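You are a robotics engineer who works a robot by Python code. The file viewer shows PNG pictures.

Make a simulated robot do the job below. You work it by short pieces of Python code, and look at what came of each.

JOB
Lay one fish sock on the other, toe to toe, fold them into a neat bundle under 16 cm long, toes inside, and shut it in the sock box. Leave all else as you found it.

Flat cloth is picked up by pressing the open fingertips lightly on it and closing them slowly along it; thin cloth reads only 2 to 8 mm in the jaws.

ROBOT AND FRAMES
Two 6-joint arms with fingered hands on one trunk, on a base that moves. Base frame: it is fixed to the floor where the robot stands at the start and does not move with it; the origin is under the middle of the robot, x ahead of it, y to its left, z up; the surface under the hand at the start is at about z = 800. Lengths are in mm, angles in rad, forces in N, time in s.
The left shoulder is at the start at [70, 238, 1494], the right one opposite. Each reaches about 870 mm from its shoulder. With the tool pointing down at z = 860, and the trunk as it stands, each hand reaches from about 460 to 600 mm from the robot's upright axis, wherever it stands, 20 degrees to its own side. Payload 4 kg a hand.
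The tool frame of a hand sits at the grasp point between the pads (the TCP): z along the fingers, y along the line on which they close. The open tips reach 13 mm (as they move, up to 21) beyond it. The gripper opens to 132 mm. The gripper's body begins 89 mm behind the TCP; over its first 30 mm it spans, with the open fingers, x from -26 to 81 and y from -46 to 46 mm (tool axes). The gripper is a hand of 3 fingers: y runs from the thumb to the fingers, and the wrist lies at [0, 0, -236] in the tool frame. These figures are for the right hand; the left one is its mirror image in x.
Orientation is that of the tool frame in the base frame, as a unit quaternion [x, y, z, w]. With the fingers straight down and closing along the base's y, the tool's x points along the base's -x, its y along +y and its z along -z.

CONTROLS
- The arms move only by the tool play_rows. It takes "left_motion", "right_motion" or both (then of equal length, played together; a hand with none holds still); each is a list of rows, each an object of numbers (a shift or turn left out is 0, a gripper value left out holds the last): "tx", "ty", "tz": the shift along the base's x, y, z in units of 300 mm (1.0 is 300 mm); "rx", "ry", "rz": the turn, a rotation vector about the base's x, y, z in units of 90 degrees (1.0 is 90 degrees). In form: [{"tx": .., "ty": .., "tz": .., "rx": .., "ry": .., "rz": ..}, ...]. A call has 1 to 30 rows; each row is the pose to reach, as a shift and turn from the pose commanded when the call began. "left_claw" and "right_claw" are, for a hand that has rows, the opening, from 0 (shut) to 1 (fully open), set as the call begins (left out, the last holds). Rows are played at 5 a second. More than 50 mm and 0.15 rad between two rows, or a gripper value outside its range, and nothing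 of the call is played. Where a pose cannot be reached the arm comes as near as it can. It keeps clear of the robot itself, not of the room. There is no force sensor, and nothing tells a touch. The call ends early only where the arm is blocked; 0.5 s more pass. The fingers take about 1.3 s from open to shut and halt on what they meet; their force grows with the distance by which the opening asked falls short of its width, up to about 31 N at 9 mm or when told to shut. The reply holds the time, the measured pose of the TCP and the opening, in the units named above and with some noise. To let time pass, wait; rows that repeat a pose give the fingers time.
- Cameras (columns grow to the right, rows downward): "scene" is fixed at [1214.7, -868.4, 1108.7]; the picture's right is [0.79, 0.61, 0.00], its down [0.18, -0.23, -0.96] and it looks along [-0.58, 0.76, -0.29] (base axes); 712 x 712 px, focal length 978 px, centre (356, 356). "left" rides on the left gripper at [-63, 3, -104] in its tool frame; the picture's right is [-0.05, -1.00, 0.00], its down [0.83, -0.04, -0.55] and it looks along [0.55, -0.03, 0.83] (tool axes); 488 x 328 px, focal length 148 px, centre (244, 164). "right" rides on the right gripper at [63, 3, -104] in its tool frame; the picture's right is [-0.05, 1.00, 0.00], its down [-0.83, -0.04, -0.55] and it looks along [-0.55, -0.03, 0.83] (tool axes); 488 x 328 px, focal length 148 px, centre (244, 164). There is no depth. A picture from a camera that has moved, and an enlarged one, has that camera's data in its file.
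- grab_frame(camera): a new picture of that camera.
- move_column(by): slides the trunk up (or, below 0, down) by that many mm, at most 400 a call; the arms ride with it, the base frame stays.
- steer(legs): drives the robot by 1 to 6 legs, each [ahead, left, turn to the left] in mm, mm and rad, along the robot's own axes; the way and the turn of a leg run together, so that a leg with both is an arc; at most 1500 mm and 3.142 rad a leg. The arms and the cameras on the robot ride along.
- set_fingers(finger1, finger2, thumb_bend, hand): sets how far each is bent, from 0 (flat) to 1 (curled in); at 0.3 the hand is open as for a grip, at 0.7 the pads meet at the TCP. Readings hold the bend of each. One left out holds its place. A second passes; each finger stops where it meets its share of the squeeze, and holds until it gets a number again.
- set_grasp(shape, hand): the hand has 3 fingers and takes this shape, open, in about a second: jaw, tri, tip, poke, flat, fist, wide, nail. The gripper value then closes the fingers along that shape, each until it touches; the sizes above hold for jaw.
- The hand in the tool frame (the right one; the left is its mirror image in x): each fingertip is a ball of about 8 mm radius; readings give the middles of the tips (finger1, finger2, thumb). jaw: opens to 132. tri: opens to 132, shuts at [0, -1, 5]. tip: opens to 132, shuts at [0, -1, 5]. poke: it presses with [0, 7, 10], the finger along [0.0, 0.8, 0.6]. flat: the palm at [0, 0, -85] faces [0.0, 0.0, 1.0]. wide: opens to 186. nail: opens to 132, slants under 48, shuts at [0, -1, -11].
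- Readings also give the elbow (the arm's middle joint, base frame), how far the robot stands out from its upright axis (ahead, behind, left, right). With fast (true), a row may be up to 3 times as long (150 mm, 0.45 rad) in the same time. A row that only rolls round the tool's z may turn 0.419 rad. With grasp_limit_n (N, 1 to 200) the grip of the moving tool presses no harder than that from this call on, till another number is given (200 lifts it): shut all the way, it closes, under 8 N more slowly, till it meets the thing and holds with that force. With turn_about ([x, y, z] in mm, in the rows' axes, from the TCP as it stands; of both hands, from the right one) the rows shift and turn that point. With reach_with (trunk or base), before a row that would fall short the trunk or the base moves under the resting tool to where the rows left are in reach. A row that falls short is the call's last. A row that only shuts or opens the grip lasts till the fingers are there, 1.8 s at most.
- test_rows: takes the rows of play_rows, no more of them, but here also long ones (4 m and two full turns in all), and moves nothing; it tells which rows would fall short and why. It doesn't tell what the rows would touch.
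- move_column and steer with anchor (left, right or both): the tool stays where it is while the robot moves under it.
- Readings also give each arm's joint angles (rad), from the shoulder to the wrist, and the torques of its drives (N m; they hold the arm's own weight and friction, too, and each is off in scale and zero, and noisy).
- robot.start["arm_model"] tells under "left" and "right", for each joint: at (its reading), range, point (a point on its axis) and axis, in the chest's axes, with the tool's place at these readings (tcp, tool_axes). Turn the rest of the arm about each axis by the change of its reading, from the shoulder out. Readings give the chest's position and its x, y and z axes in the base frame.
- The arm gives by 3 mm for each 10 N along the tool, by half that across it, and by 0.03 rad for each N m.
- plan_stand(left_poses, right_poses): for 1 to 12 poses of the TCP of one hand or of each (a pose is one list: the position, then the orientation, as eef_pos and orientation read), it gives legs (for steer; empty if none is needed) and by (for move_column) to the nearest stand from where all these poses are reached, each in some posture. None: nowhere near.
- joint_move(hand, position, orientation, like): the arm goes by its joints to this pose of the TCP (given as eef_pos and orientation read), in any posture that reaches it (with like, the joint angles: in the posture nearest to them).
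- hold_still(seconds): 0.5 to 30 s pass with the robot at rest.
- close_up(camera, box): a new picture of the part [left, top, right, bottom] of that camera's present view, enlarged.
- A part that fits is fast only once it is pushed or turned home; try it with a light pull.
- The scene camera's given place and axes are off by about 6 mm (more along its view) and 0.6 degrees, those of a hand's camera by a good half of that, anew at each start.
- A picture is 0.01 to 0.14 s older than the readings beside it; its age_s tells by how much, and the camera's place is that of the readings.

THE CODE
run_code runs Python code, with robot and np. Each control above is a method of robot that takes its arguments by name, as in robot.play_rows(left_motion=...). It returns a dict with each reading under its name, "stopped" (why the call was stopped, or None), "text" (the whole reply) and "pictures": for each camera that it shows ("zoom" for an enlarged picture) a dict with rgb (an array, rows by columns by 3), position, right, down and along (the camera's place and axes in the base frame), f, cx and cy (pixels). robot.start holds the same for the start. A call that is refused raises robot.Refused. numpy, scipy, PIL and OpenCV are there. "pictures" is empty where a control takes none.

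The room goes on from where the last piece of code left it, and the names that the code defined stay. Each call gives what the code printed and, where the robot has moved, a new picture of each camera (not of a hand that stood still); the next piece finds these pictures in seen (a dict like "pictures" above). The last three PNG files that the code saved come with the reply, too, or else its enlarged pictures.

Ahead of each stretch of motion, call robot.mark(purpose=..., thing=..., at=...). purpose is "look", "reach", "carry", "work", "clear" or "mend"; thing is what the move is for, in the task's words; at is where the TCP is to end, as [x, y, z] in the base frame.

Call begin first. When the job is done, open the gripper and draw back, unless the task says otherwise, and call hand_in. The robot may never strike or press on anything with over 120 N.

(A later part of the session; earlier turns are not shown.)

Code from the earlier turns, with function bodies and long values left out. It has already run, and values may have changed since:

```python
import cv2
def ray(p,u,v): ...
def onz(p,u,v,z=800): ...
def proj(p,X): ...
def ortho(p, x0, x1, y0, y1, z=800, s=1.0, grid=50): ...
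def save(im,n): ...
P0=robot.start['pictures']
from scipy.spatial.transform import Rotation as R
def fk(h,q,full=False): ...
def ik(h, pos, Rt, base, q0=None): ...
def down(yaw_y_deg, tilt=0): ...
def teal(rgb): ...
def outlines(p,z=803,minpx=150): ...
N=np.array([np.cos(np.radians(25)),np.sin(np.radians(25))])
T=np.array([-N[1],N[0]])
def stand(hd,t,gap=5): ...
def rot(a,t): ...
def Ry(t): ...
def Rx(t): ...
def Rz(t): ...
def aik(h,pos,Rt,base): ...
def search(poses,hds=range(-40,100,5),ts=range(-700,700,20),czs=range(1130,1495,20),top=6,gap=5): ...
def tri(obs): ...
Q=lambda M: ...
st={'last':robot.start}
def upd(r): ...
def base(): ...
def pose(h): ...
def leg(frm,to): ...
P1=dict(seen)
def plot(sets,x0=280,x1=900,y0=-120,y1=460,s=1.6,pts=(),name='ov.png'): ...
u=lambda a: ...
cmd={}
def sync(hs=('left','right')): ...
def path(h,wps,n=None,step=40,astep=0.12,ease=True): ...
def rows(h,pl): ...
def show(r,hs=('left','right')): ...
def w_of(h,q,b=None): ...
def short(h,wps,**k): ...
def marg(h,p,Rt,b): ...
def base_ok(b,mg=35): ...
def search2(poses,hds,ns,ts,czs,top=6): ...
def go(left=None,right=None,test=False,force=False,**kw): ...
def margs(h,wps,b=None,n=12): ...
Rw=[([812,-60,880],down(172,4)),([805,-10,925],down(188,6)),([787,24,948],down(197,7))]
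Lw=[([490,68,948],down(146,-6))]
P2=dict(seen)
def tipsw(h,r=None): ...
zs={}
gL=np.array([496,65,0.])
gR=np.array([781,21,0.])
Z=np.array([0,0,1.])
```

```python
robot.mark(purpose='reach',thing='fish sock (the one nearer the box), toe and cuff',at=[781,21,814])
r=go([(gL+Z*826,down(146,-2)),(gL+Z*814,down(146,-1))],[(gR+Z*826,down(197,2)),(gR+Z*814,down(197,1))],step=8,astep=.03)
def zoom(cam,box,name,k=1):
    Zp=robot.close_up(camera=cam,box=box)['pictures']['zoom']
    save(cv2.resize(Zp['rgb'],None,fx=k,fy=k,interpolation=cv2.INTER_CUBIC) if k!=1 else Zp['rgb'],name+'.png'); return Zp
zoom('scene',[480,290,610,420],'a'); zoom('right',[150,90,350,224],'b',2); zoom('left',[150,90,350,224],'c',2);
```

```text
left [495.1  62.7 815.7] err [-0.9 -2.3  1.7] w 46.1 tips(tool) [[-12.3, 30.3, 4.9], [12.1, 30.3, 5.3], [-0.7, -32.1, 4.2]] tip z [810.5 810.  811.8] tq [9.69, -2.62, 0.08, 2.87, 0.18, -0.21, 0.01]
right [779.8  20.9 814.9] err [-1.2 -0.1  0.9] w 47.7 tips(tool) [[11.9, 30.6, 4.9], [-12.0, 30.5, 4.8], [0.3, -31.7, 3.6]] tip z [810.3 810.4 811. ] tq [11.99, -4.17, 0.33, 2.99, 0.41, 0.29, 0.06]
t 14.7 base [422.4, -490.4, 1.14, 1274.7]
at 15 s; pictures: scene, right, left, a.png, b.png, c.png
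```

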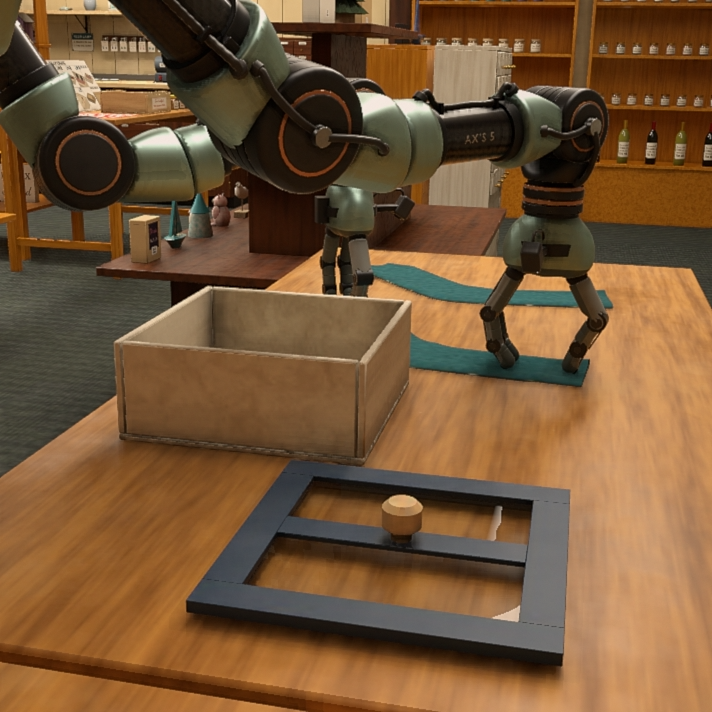

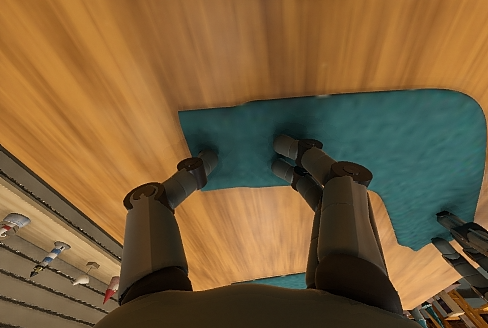

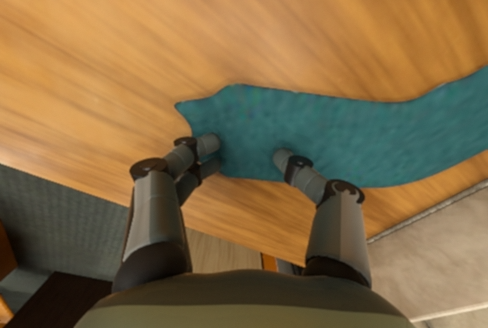

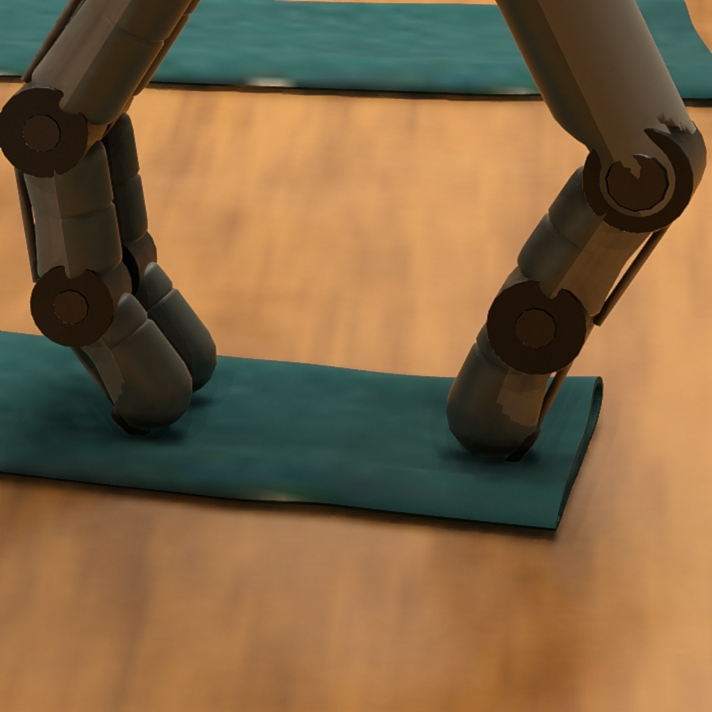

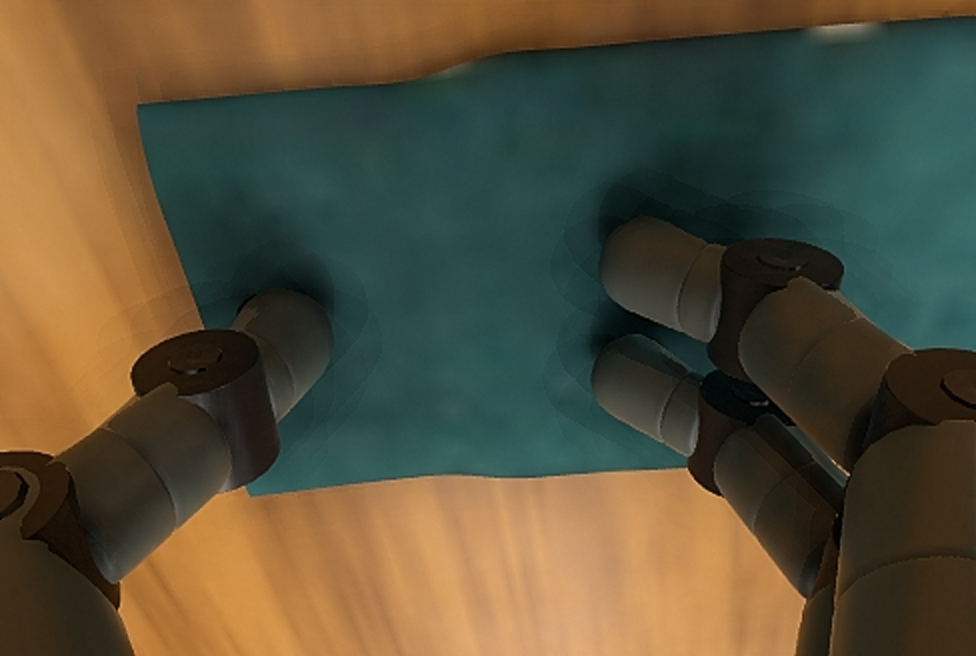

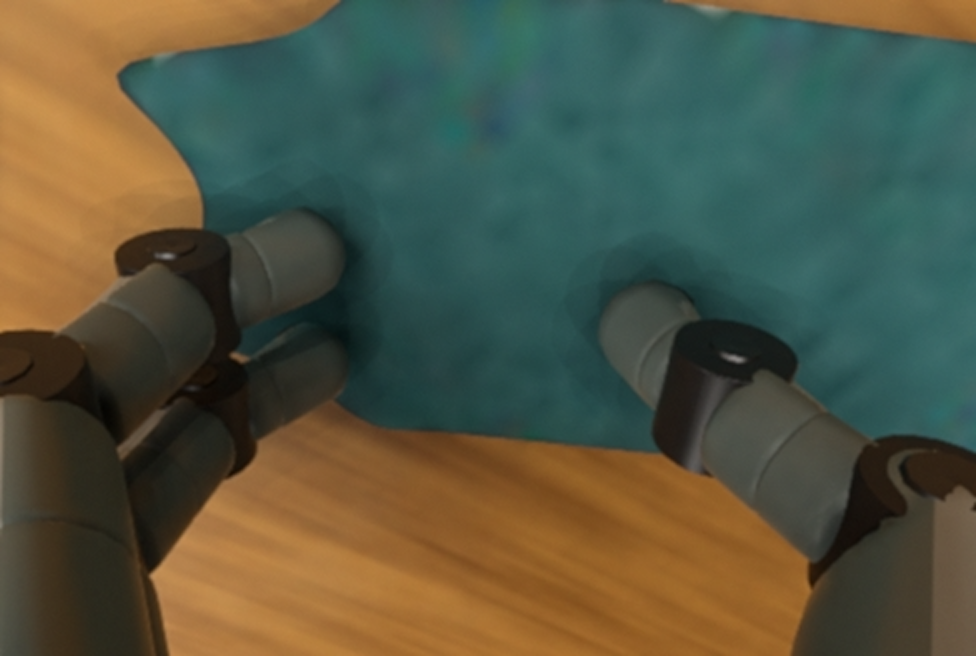

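```python
robot.mark(purpose='reach',thing='fish sock (the one nearer the box), pinch toe and cuff',at=[762,15,813])
r=go([(gL+Z*812.5+u(-34)*11,down(146,-3))],[(gR+Z*812.5+u(197)*11,down(197,2.5))],n=4,ease=False,left_claw=24/132,right_claw=24/132,grasp_limit_n=6)
zoom('scene',[480,290,610,420],'a'); zoom('right',[150,90,350,224],'b',2); zoom('left',[150,90,350,224],'c',2);
```

```text
left [505.2  59.4 813.7] err [0.1 0.6 1.2] w 28.7 tips(tool) [[-12.9, 18.1, 2.3], [11.6, 18.8, 3.3], [0.7, -18.1, 1.5]] tip z [810.7 809.5 813. ] tq [8.54, -2.83, 0.2, 2.82, 0.73, 0.01, 0.03]
right [768.3  18.6 813.6] err [-2.2  0.8  1.1] w 26.4 tips(tool) [[12.4, 17.7, 3.9], [-12.0, 17.4, 4.0], [0.0, -17.9, 1.3]] tip z [810.2 810.2 811.7] tq [11.87, -3.69, 0.27, 3.05, 0.17, -0.27, 0.05]
t 15.9 base [422.4, -490.4, 1.14, 1274.0]
at 16 s; pictures: scene, right, left, a.png, b.png, c.png
```

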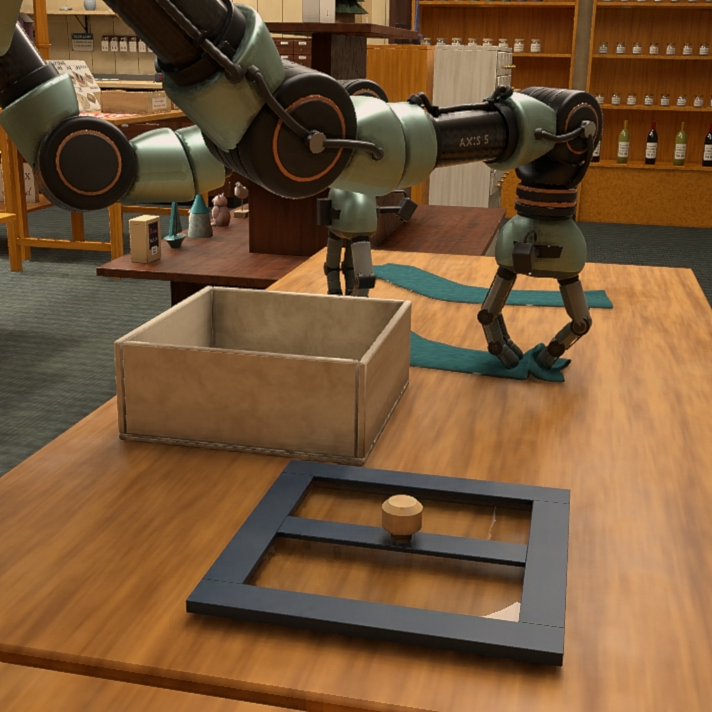

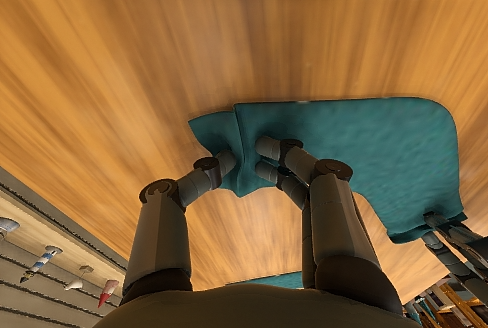

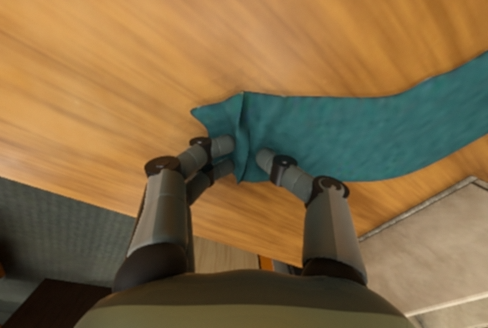

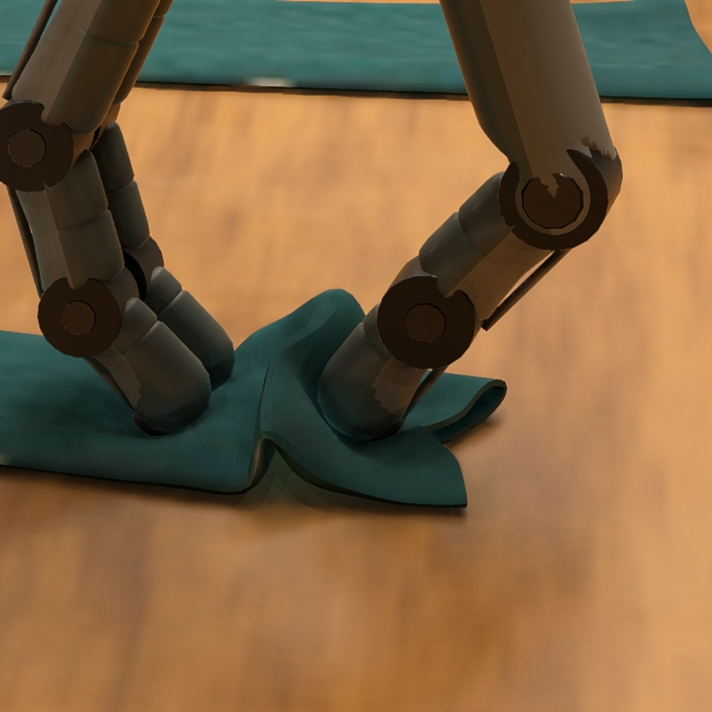

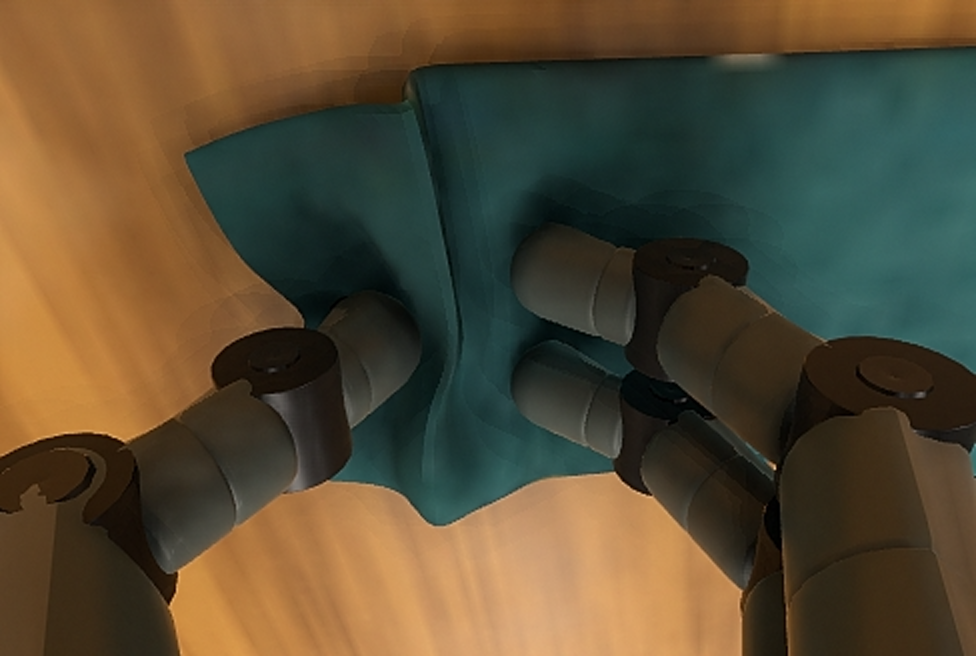

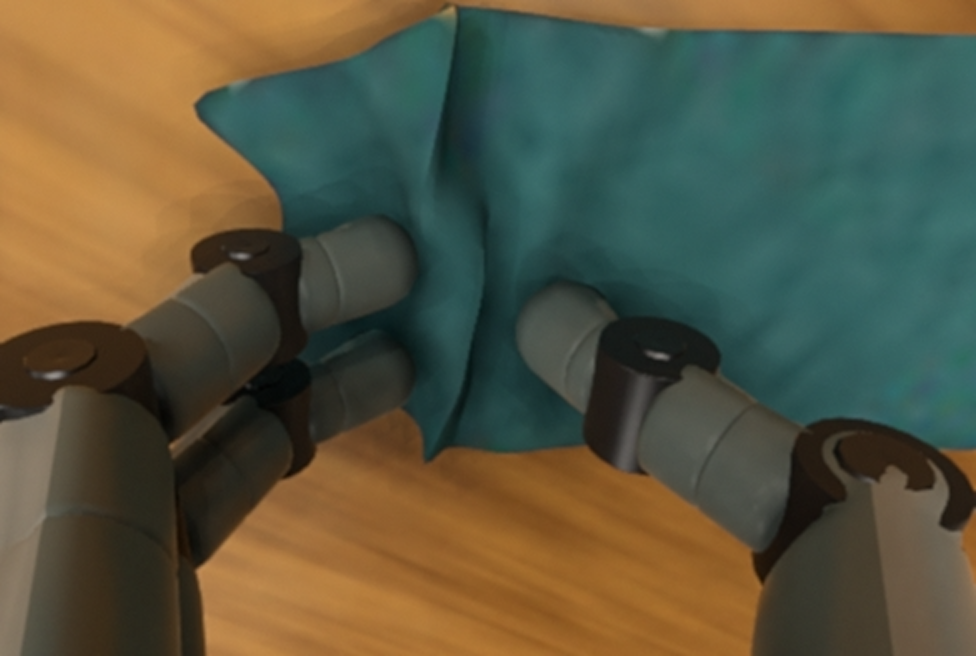

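```python
r=go([(gL+Z*813+u(-34)*19,down(146,-5))],[(gR+Z*813+u(197)*18,down(197,4.5))],n=5,ease=False,left_claw=0,right_claw=0,grasp_limit_n=7)
zoom('scene',[460,290,590,420],'a'); zoom('right',[150,90,350,224],'b',2); zoom('left',[150,90,350,224],'c',2);
```

```text
left [510.5  52.5 813.8] err [-1.3 -1.9  0.8] w 11.4 tips(tool) [[-11.9, 10.5, 3.3], [12.1, 9.0, 2.6], [0.5, -8.7, 2.3]] tip z [809.6 810.5 812.2] tq [10.1, -2.64, 0.17, 3.82, 0.39, 0.02, 0.02]
right [762.6  16.5 815.5] err [-1.2  0.8  2.5] w 11.4 tips(tool) [[12.3, 10.6, 3.8], [-11.9, 10.8, 3.8], [0.4, -10.3, 2.1]] tip z [812.4 812.5 812.7] tq [12.25, -3.49, 0.18, 4.0, 0.33, -0.25, 0.04]
t 17.8 base [422.4, -490.4, 1.14, 1274.0]
at 18 s; pictures: scene, right, left, a.png, b.png, c.png
```

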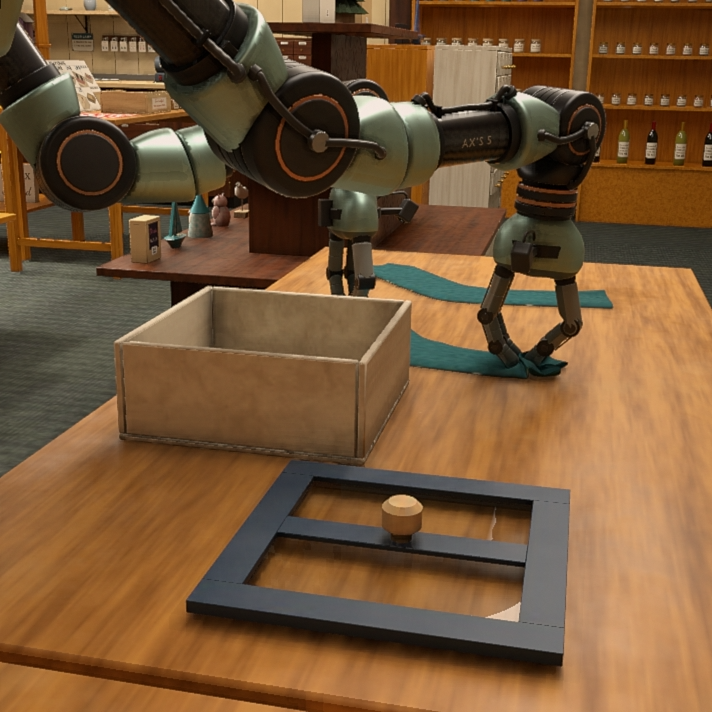

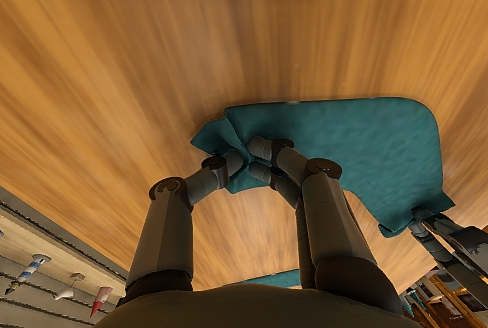

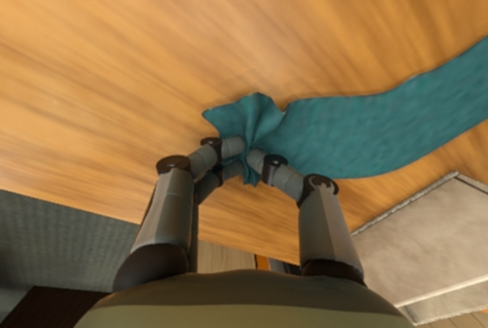

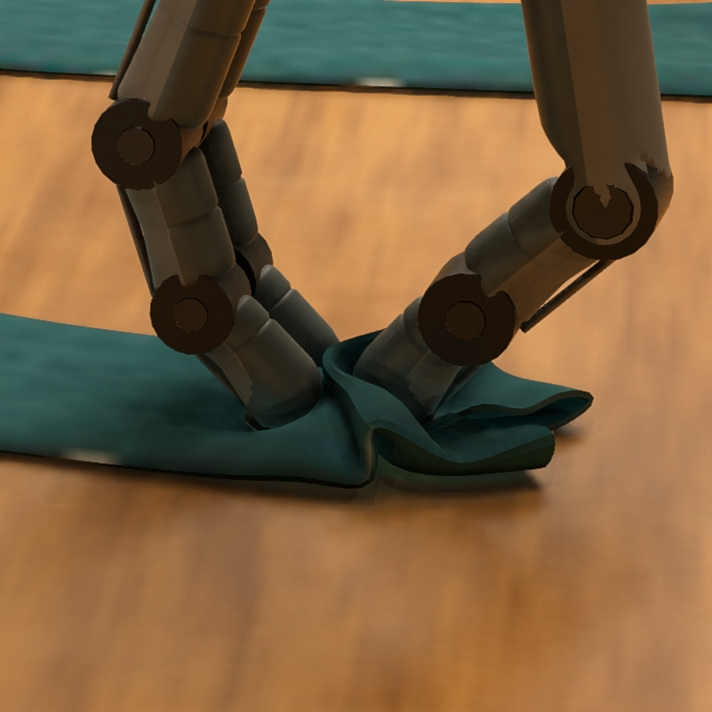

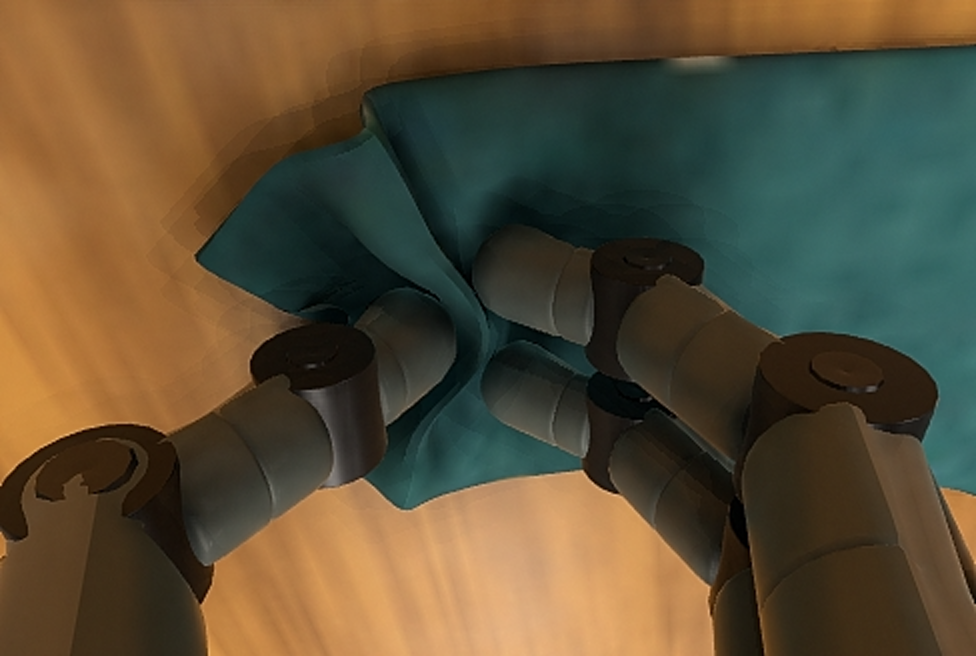

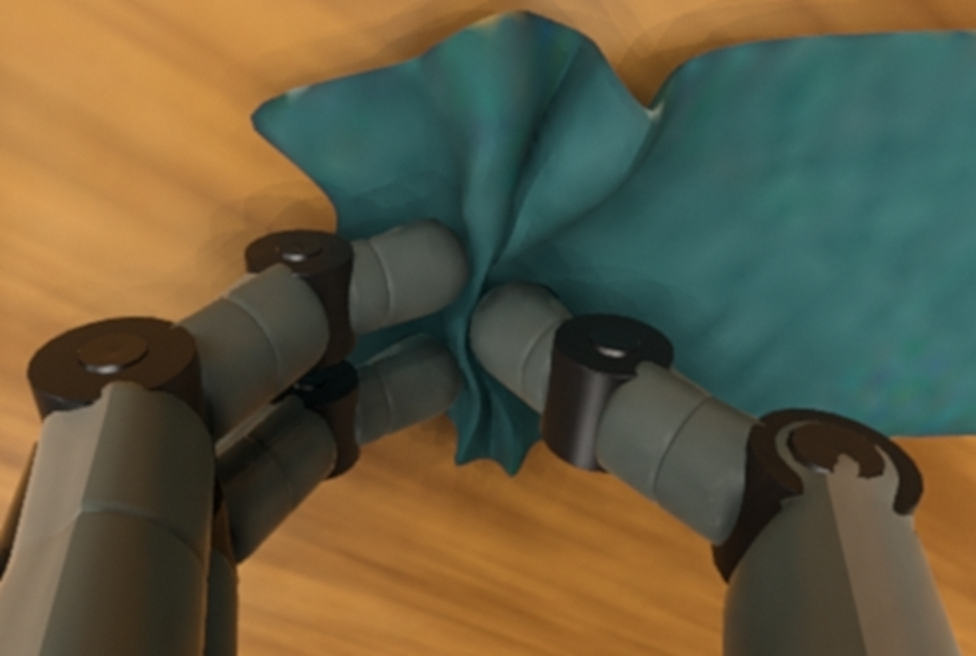

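```python
KB=np.array([[446,89],[472,122],[833,-1],[809,73],[635,-62]],float); KA=np.array([[326,314],[344,353],[724,327],[686,396],[525,215]],float)
def rigid(A,B):
    a,b=A.mean(0),B.mean(0); H=(A-a).T@(B-b); th=np.arctan2(H[0,1]-H[1,0],H[0,0]+H[1,1]); Rm=Rz(th)[:2,:2]
    return th,Rm,b-Rm@a
th,RBA,tBA=rigid(KB,KA); print(np.degrees(th),(KB@RBA.T+tBA-KA))
BA=lambda p:np.r_[RBA@np.array(p)[:2]+tBA,0]
tL=BA(np.array([521.6,44.8,0])-8.7*u(-34)); tR=BA(np.array([750.6,12,0])-10.7*u(197)); yL=146+np.degrees(th); yR=197+np.degrees(th)
print(tL,tR,yL,yR)
def base_ok(b,mg=35):
    c=np.array(b[:2]); Rb=Rz(b[2])[:2,:2]
    for n0,t0 in ((355,227),(355,282),(410,227),(355,-827),(410,-827),(355,-880),(355,-950),(410,-950)):
        l=Rb.T@(N*n0+T*t0-c)
        if abs(l[0])<240+mg and abs(l[1])<195+mg: return False
    if max((c+Rb@[sx*240,sy*195])@N for sx in (1,-1) for sy in (1,-1))>560: return False
    if max((c+Rb@[sx,sy*100])@N for sx in (-55,-240) for sy in (1,-1))>290: return False
    return True
for a,b_ in ((5,5),(10,5),(10,10),(14,8)):
    print(a,b_)
    search2([('left',tL+Z*820,down(yL,-a-3)),('right',tR+Z*820,down(yR,b_+3)),('left',tL+Z*820+u(yL)*20,down(yL,-a+3)),('right',tR+Z*820-u(yR)*20,down(yR,b_-3))],range(66,90,4),range(180,260,15),range(-480,-280,10),range(1200,1330,25),top=3)
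```

```text
14.114264367350078 [[-3.1  3.4]
 [-3.9  2.7]
 [-3.8 -2.5]
 [-7.2 -5.6]
 [18.   2. ]]
[398.8 295.9   0. ] [646.2 322.5   0. ] 160.11426436735007 211.11426436735007
5 5
   0.004 (74, 240, -400, 1225, array([ 387., -261.]))
   -0.016 (78, 240, -430, 1200, array([ 399., -288.]))
   -0.022 (70, 225, -370, 1225, array([ 360., -240.]))
10 5
   0.02 (74, 240, -380, 1250, array([ 378., -243.]))
   0.019 (78, 240, -420, 1200, array([ 395., -279.]))
   0.01 (70, 225, -360, 1250, array([ 356., -231.]))
10 10
   0.03 (70, 240, -350, 1250, array([ 365., -216.]))
   0.007 (74, 240, -380, 1225, array([ 378., -243.]))
   -0.006 (66, 240, -300, 1325, array([ 344., -170.]))
14 8
   0.057 (74, 240, -370, 1250, array([ 374., -234.]))
   0.034 (70, 225, -340, 1250, array([ 348., -213.]))
   0.032 (78, 240, -400, 1225, array([ 387., -261.]))
at 18 s; pictures: none, as the robot has not moved
```

```python
th,RBA,tBA=rigid(KB[:4],KA[:4]); print(np.degrees(th),(KB[:4]@RBA.T+tBA-KA[:4]))
tL=BA(np.array([521.6,44.8,0])-8.7*u(-34)); tR=BA(np.array([750.6,12,0])-10.7*u(197)); yL=146+np.degrees(th); yR=197+np.degrees(th)
print(tL,tR,yL,yR)
robot.mark(purpose='carry',thing='fish sock, onto the other fish sock',at=[float(tR[0]),float(tR[1]),822])
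pL=np.array([512,53,845.]); pR=np.array([762,16,845.])
print(margs('left',[(pL,down(146,-14))],n=4),margs('right',[(pR,down(197,10))],n=4))
r=go([(pL,down(146,-14))],[(pR,down(197,10))],n=5,grasp_limit_n=15,left_claw=0,right_claw=0)
if min(r['left_gripper_width'],r['right_gripper_width'])>3:
    r=upd(robot.move_column(by=90)); sync(); show(r)
zoom('scene',[300,130,630,460],'a');
```

```text
15.090419934919735 [[ 1.9  0.6]
 [ 0.5  0.2]
 [ 1.   1.5]
 [-3.4 -2.3]]
[404.2 294.4   0. ] [651.1 325.3   0. ] 161.09041993491974 212.09041993491974
[np.float64(0.03), np.float64(0.08), np.float64(0.1), np.float64(0.08)] [np.float64(-0.0), np.float64(0.02), np.float64(0.04), np.float64(0.05)]
left [510.1  51.6 843.1] err [-1.9 -1.4 -1.9] w 3.7 tips(tool) [[-11.9, 7.2, 3.6], [12.1, 5.8, 4.2], [0.1, -6.6, 2.0]] tip z [837.8 837.7 842.7] tq [12.99, -1.09, 0.23, 4.59, 0.28, 0.07, 0.01]
right [760.   15.1 842.6] err [-2.  -0.9 -2.4] w 4.7 tips(tool) [[12.8, 7.5, 3.9], [-11.2, 6.4, 3.7], [0.4, -7.8, 1.7]] tip z [840.  840.  839.6] tq [16.77, -2.58, 0.34, 5.52, 0.16, -0.09, 0.04]
t 19.5 base [422.4, -490.4, 1.14, 1273.4]
left [511.6  52.7 932.4] err [0. 0. 0.] w 2.4 tips(tool) [[-11.9, 7.2, 3.6], [12.1, 5.8, 4.2], [-0.5, -5.3, 1.6]] tip z [927.1 927.  932.1] tq [12.81, -1.41, 0.14, 4.96, 0.25, -0.09, 0.03]
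right [761.6  15.5 931.4] err [0. 0. 0.] w 4.4 tips(tool) [[12.8, 7.5, 3.9], [-11.2, 6.4, 3.7], [0.4, -7.8, 1.7]] tip z [928.8 928.8 928.4] tq [16.27, -3.58, 0.17, 6.15, 0.11, -0.22, 0.06]
t 21.2 base [422.4, -490.4, 1.14, 1363.5]
at 21 s; pictures: scene, right, left, a.png
```

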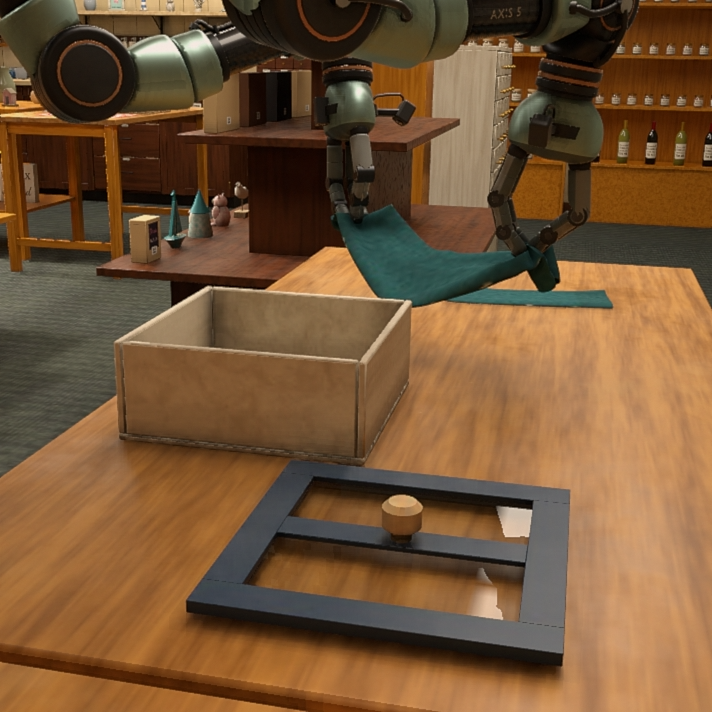

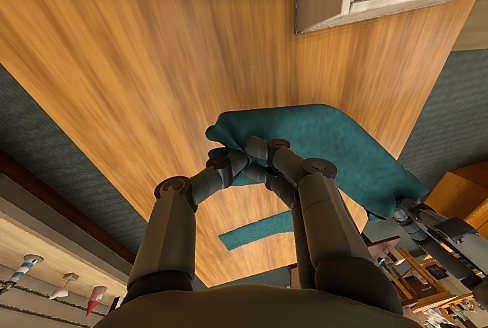

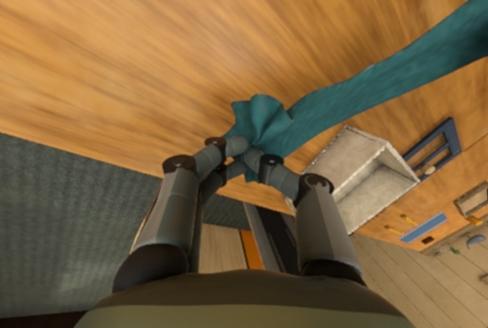

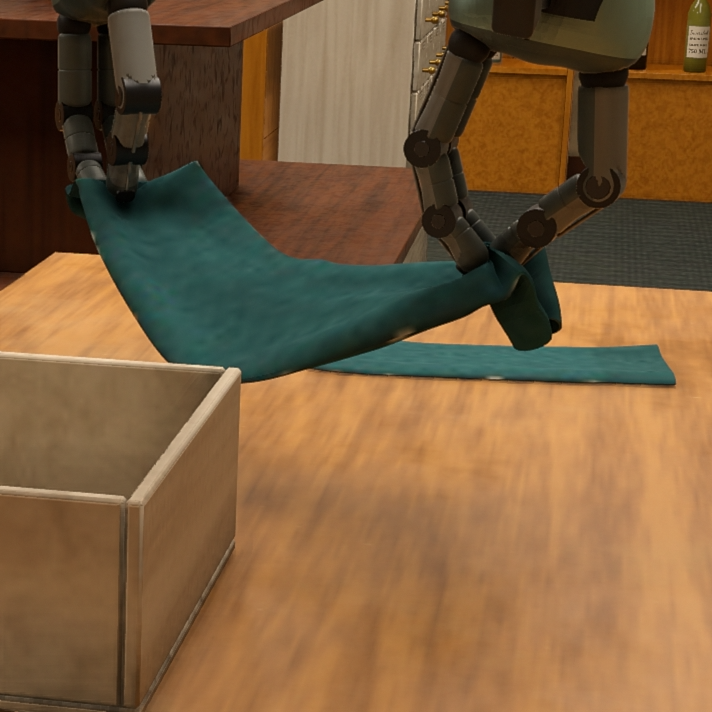

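```python
P3=dict(seen)
print('heel',tri([(P3['scene'],418,306),(P3['right'],328,104)]))
side=u(97)
def placing(a,b_):
    return [('left',tL+Z*870-side*35+u(yL)*6,down(yL,-a-4)),('right',tR+Z*870-side*35-u(yR)*6,down(yR,b_)),
            ('left',tL+Z*820,down(yL,-a)),('right',tR+Z*820,down(yR,b_)),('left',tL+Z*820+u(yL)*20,down(yL,-a+5)),('right',tR+Z*820-u(yR)*20,down(yR,b_-5))]
for a,b_ in ((14,8),(18,6),(18,10),(22,6)):
    print(a,b_)
    search2(placing(a,b_),range(68,84,2),range(215,261,15),range(-440,-300,10),range(1200,1330,25),top=3)
```

```text
heel (array([655.9, -37.5, 862.8]), [1.7, 1.7])
14 8
   0.004 (72, 245, -360, 1300, array([ 374., -223.]))
   -0.009 (76, 245, -390, 1275, array([ 387., -250.]))
   -0.012 (74, 245, -370, 1300, array([ 378., -232.]))
18 6
   0.039 (74, 245, -360, 1300, array([ 374., -223.]))
   0.029 (76, 245, -380, 1300, array([ 383., -241.]))
   0.027 (72, 230, -350, 1300, array([ 356., -220.]))
18 10
   0.033 (72, 245, -340, 1300, array([ 366., -205.]))
   0.026 (70, 245, -320, 1325, array([ 357., -186.]))
   0.019 (74, 245, -360, 1300, array([ 374., -223.]))
22 6
   0.063 (76, 245, -370, 1300, array([ 378., -232.]))
   0.058 (72, 230, -340, 1300, array([ 352., -211.]))
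   0.056 (74, 245, -340, 1325, array([ 366., -205.]))
at 21 s; pictures: none, as the robot has not moved
```

```python
S2=[372,-227,np.radians(74)]
robot.mark(purpose='carry',thing='fish sock, onto the other fish sock',at=[651,325,822])
r=upd(robot.steer(legs=[leg(base(),S2)])); sync(); show(r)
print('n',np.array(base()[:2])@N)
zoom('scene',[330,130,630,430],'a');
```

```text
left [376.4 318.6 934. ] err [0. 0. 0.] w 2.7 tips(tool) [[-11.9, 7.2, 3.6], [12.1, 5.8, 4.2], [-0.5, -5.3, 1.6]] tip z [928.8 928.5 933.7] tq [12.01, -1.69, 0.26, 4.97, 0.2, 0.0, 0.0]
right [629.5 318.4 933.4] err [0. 0. 0.] w 4.3 tips(tool) [[12.8, 7.5, 3.9], [-11.2, 6.4, 3.7], [0.4, -7.8, 1.7]] tip z [930.8 930.8 930.4] tq [15.9, -3.59, 0.34, 6.04, 0.1, -0.18, 0.02]
t 23.9 base [372.5, -231.0, 1.287, 1363.4]
n 239.97483220905056
at 24 s; pictures: scene, right, left, a.png
```

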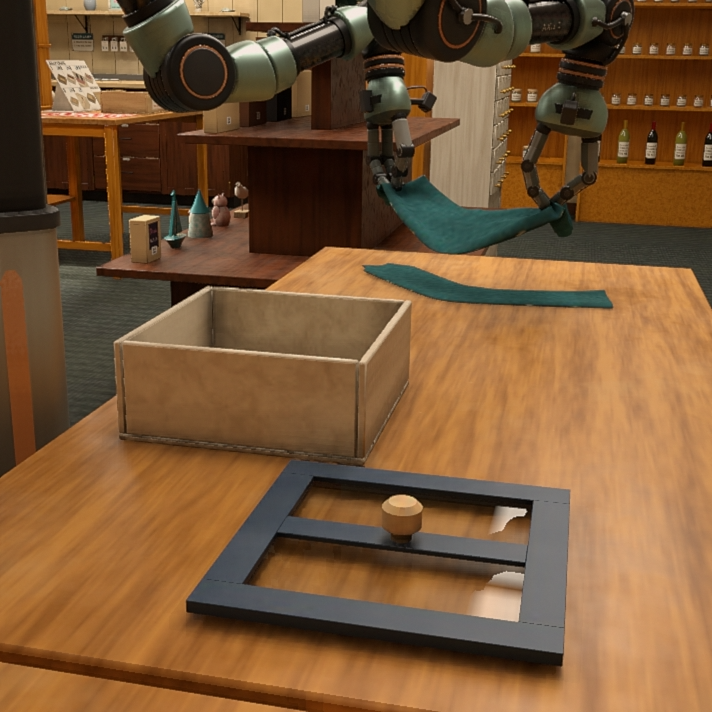

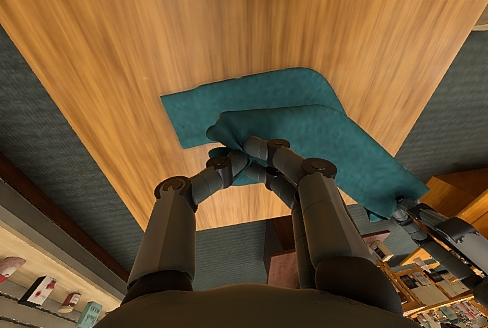

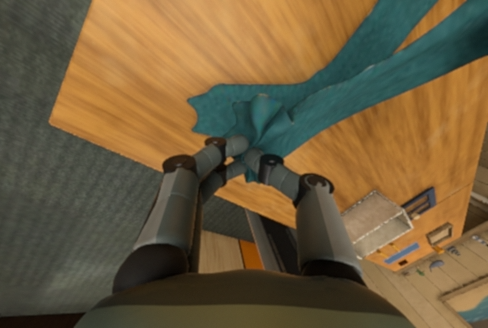

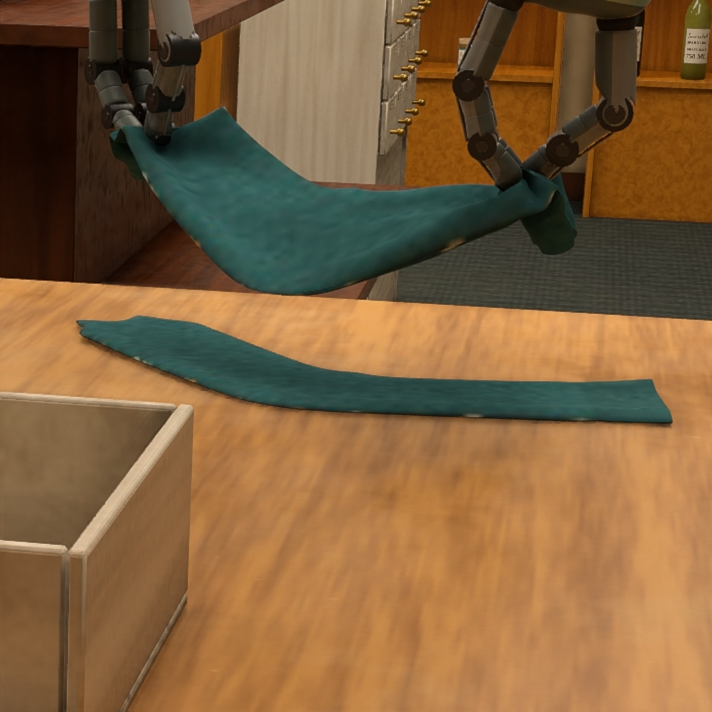

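```python
P4=dict(seen)
tf=lambda cs:[np.array([BA(p) for p in c]) for c in cs]
plot([(tf(outlines(P2['left'])),(255,150,0)),(tf(outlines(P2['right'])),(0,180,255)),(outlines(P4['left']),(255,0,0)),(outlines(P4['right']),(0,0,255))],x0=300,x1=760,y0=150,y1=450,s=2.2,pts=[tL,tR])
hL=tL+Z*945-side*24+u(yL)*4; hR=tR+Z*945-side*24-u(yR)*5
print(margs('left',[(hL,down(yL,-21))],n=5),margs('right',[(hR,down(yR,8))],n=5))
b=base()
for cz in (1293,1275):
  print([round(marg(h,p,Rm,b[:3]+[cz]),2) for h,p,Rm in placing(17,7)])
```

```text
[np.float64(0.07), np.float64(0.06), np.float64(0.05), np.float64(0.05), np.float64(0.04)] [np.float64(0.04), np.float64(0.05), np.float64(0.06), np.float64(0.07), np.float64(0.08)]
[np.float64(0.04), np.float64(0.06), np.float64(0.06), np.float64(0.03), np.float64(0.06), np.float64(0.03)]
[np.float64(-0.01), np.float64(0.06), np.float64(0.06), np.float64(0.06), np.float64(0.05), np.float64(0.06)]
at 24 s; pictures: ov.png
```

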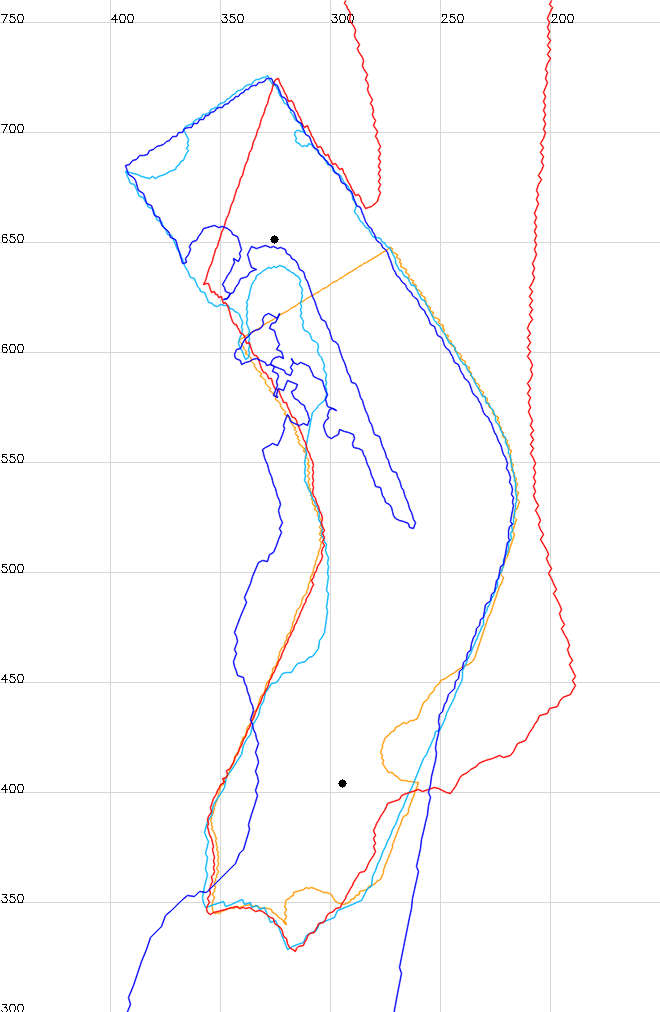

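```python
hL=tL+Z*947-side*25+u(yL)*4; hR=tR+Z*947-side*25-u(yR)*5
r=go([(hL,down(yL,-21))],[(hR,down(yR,8))],step=15,astep=.06)
if max(np.linalg.norm(pose(h)[0]-cmd[h][0]) for h in cmd)<5:
    r=upd(robot.move_column(by=-72)); sync(); show(r)
zoom('scene',[340,170,640,370],'a');
```

```text
left [405.  271.1 948.4] err [1.5 0.2 1.4] w 2.7 tips(tool) [[-11.9, 7.2, 3.6], [12.1, 5.8, 4.2], [-0.5, -5.3, 1.6]] tip z [942.4 942.5 948.8] tq [11.09, -2.39, 0.17, 4.33, 0.31, -0.04, 0.02]
right [659.8 303.3 945.7] err [ 1.4  0.2 -1.3] w 4.3 tips(tool) [[12.6, 6.0, 4.8], [-11.2, 6.4, 3.7], [0.4, -7.8, 1.7]] tip z [941.7 943.  942.9] tq [16.13, -2.34, 0.18, 5.79, 0.17, -0.02, 0.02]
t 25.5 base [372.6, -231.1, 1.287, 1363.4]
left [406.3 271.5 875.4] err [0. 0. 0.] w 2.7 tips(tool) [[-11.9, 7.2, 3.6], [12.1, 5.8, 4.2], [-0.5, -5.3, 1.6]] tip z [869.4 869.5 875.8] tq [10.84, -1.66, 0.25, 4.35, 0.4, 0.03, -0.01]
right [659.1 303.4 874.4] err [0. 0. 0.] w 4.3 tips(tool) [[12.6, 6.0, 4.8], [-11.2, 6.4, 3.7], [0.4, -7.8, 1.7]] tip z [870.4 871.7 871.6] tq [15.43, -2.98, 0.37, 5.62, 0.02, 0.0, 0.02]
t 27.0 base [372.6, -231.1, 1.287, 1292.1]
at 27 s; pictures: scene, right, left, a.png
```

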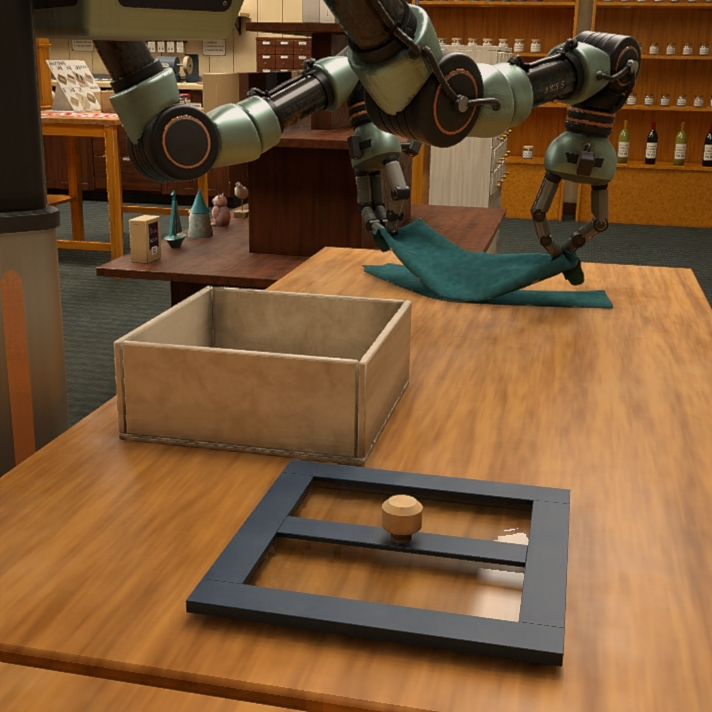

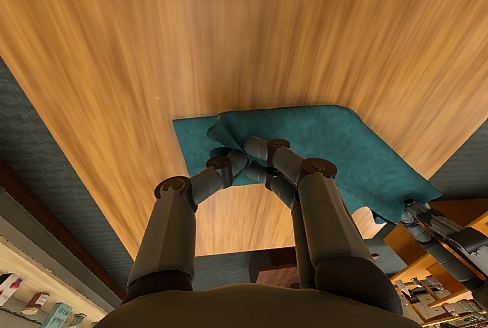

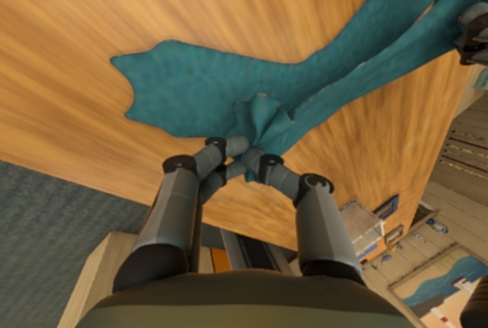

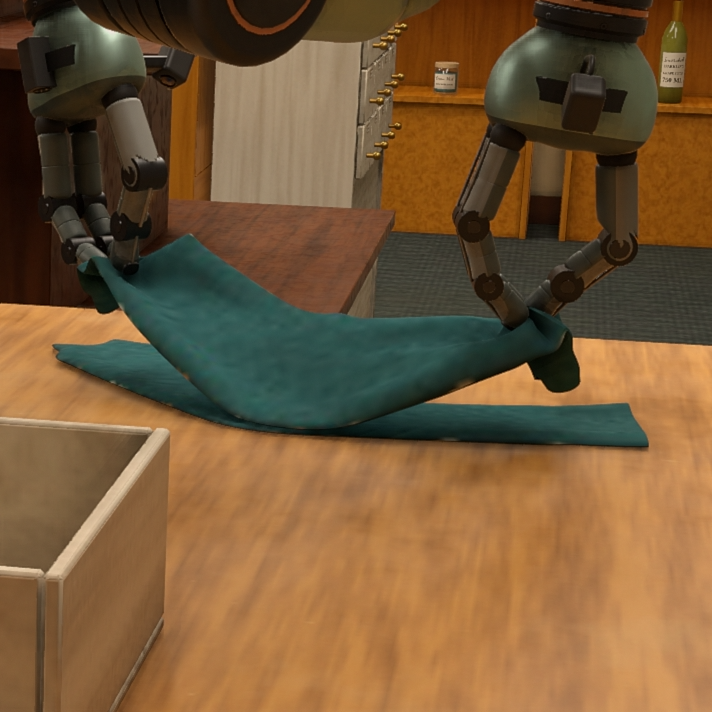

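```python
b=base()
for tl in (8,4,0,-4,-8): print(tl,round(marg('right',tR+Z*840-side*4-u(yR)*8,down(yR,tl),b),3),round(marg('right',tR+Z*820,down(yR,tl),b),3))
for tl in (20,17,14,11): print(tl,round(marg('left',tL+Z*840-side*4+u(yL)*7,down(yL,-tl),b),3),round(marg('left',tL+Z*820,down(yL,-tl),b),3))
Lw=[(tL+Z*860-side*12+u(yL)*6,down(yL,-18)),(tL+Z*843-side*4+u(yL)*7,down(yL,-15))]
Rw=[(tR+Z*860-side*12-u(yR)*7,down(yR,5)),(tR+Z*843-side*4-u(yR)*8,down(yR,2))]
r=go(Lw,Rw,step=10,astep=.04)
zoom('scene',[510,230,630,350],'a');zoom('scene',[340,210,460,330],'b');zoom('right',[150,90,350,224],'c',2);
```

```text
8 0.045 0.015
4 0.063 0.05
0 -0.006 -0.02
-4 -0.077 -0.09
-8 -0.148 -0.161
20 0.143 0.125
17 0.078 0.063
14 0.011 0.0
11 -0.056 -0.063
left [397.1 293.3 843.5] err [-1.   0.6  0.5] w 2.7 tips(tool) [[-11.9, 7.2, 3.6], [12.1, 5.8, 4.2], [-0.5, -5.3, 1.6]] tip z [838.2 837.9 843.3] tq [10.76, -1.64, 0.29, 4.96, 0.25, 0.07, 0.0]
right [659.1 324.4 841.9] err [ 0.7 -1.1 -1.1] w 4.3 tips(tool) [[12.6, 6.0, 4.8], [-11.2, 6.4, 3.7], [0.4, -7.8, 1.7]] tip z [837.3 838.4 839.9] tq [15.68, -3.27, 0.42, 6.36, -0.09, -0.01, 0.05]
t 28.5 base [372.6, -231.1, 1.287, 1292.1]
at 29 s; pictures: scene, right, left, a.png, b.png, c.png
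```

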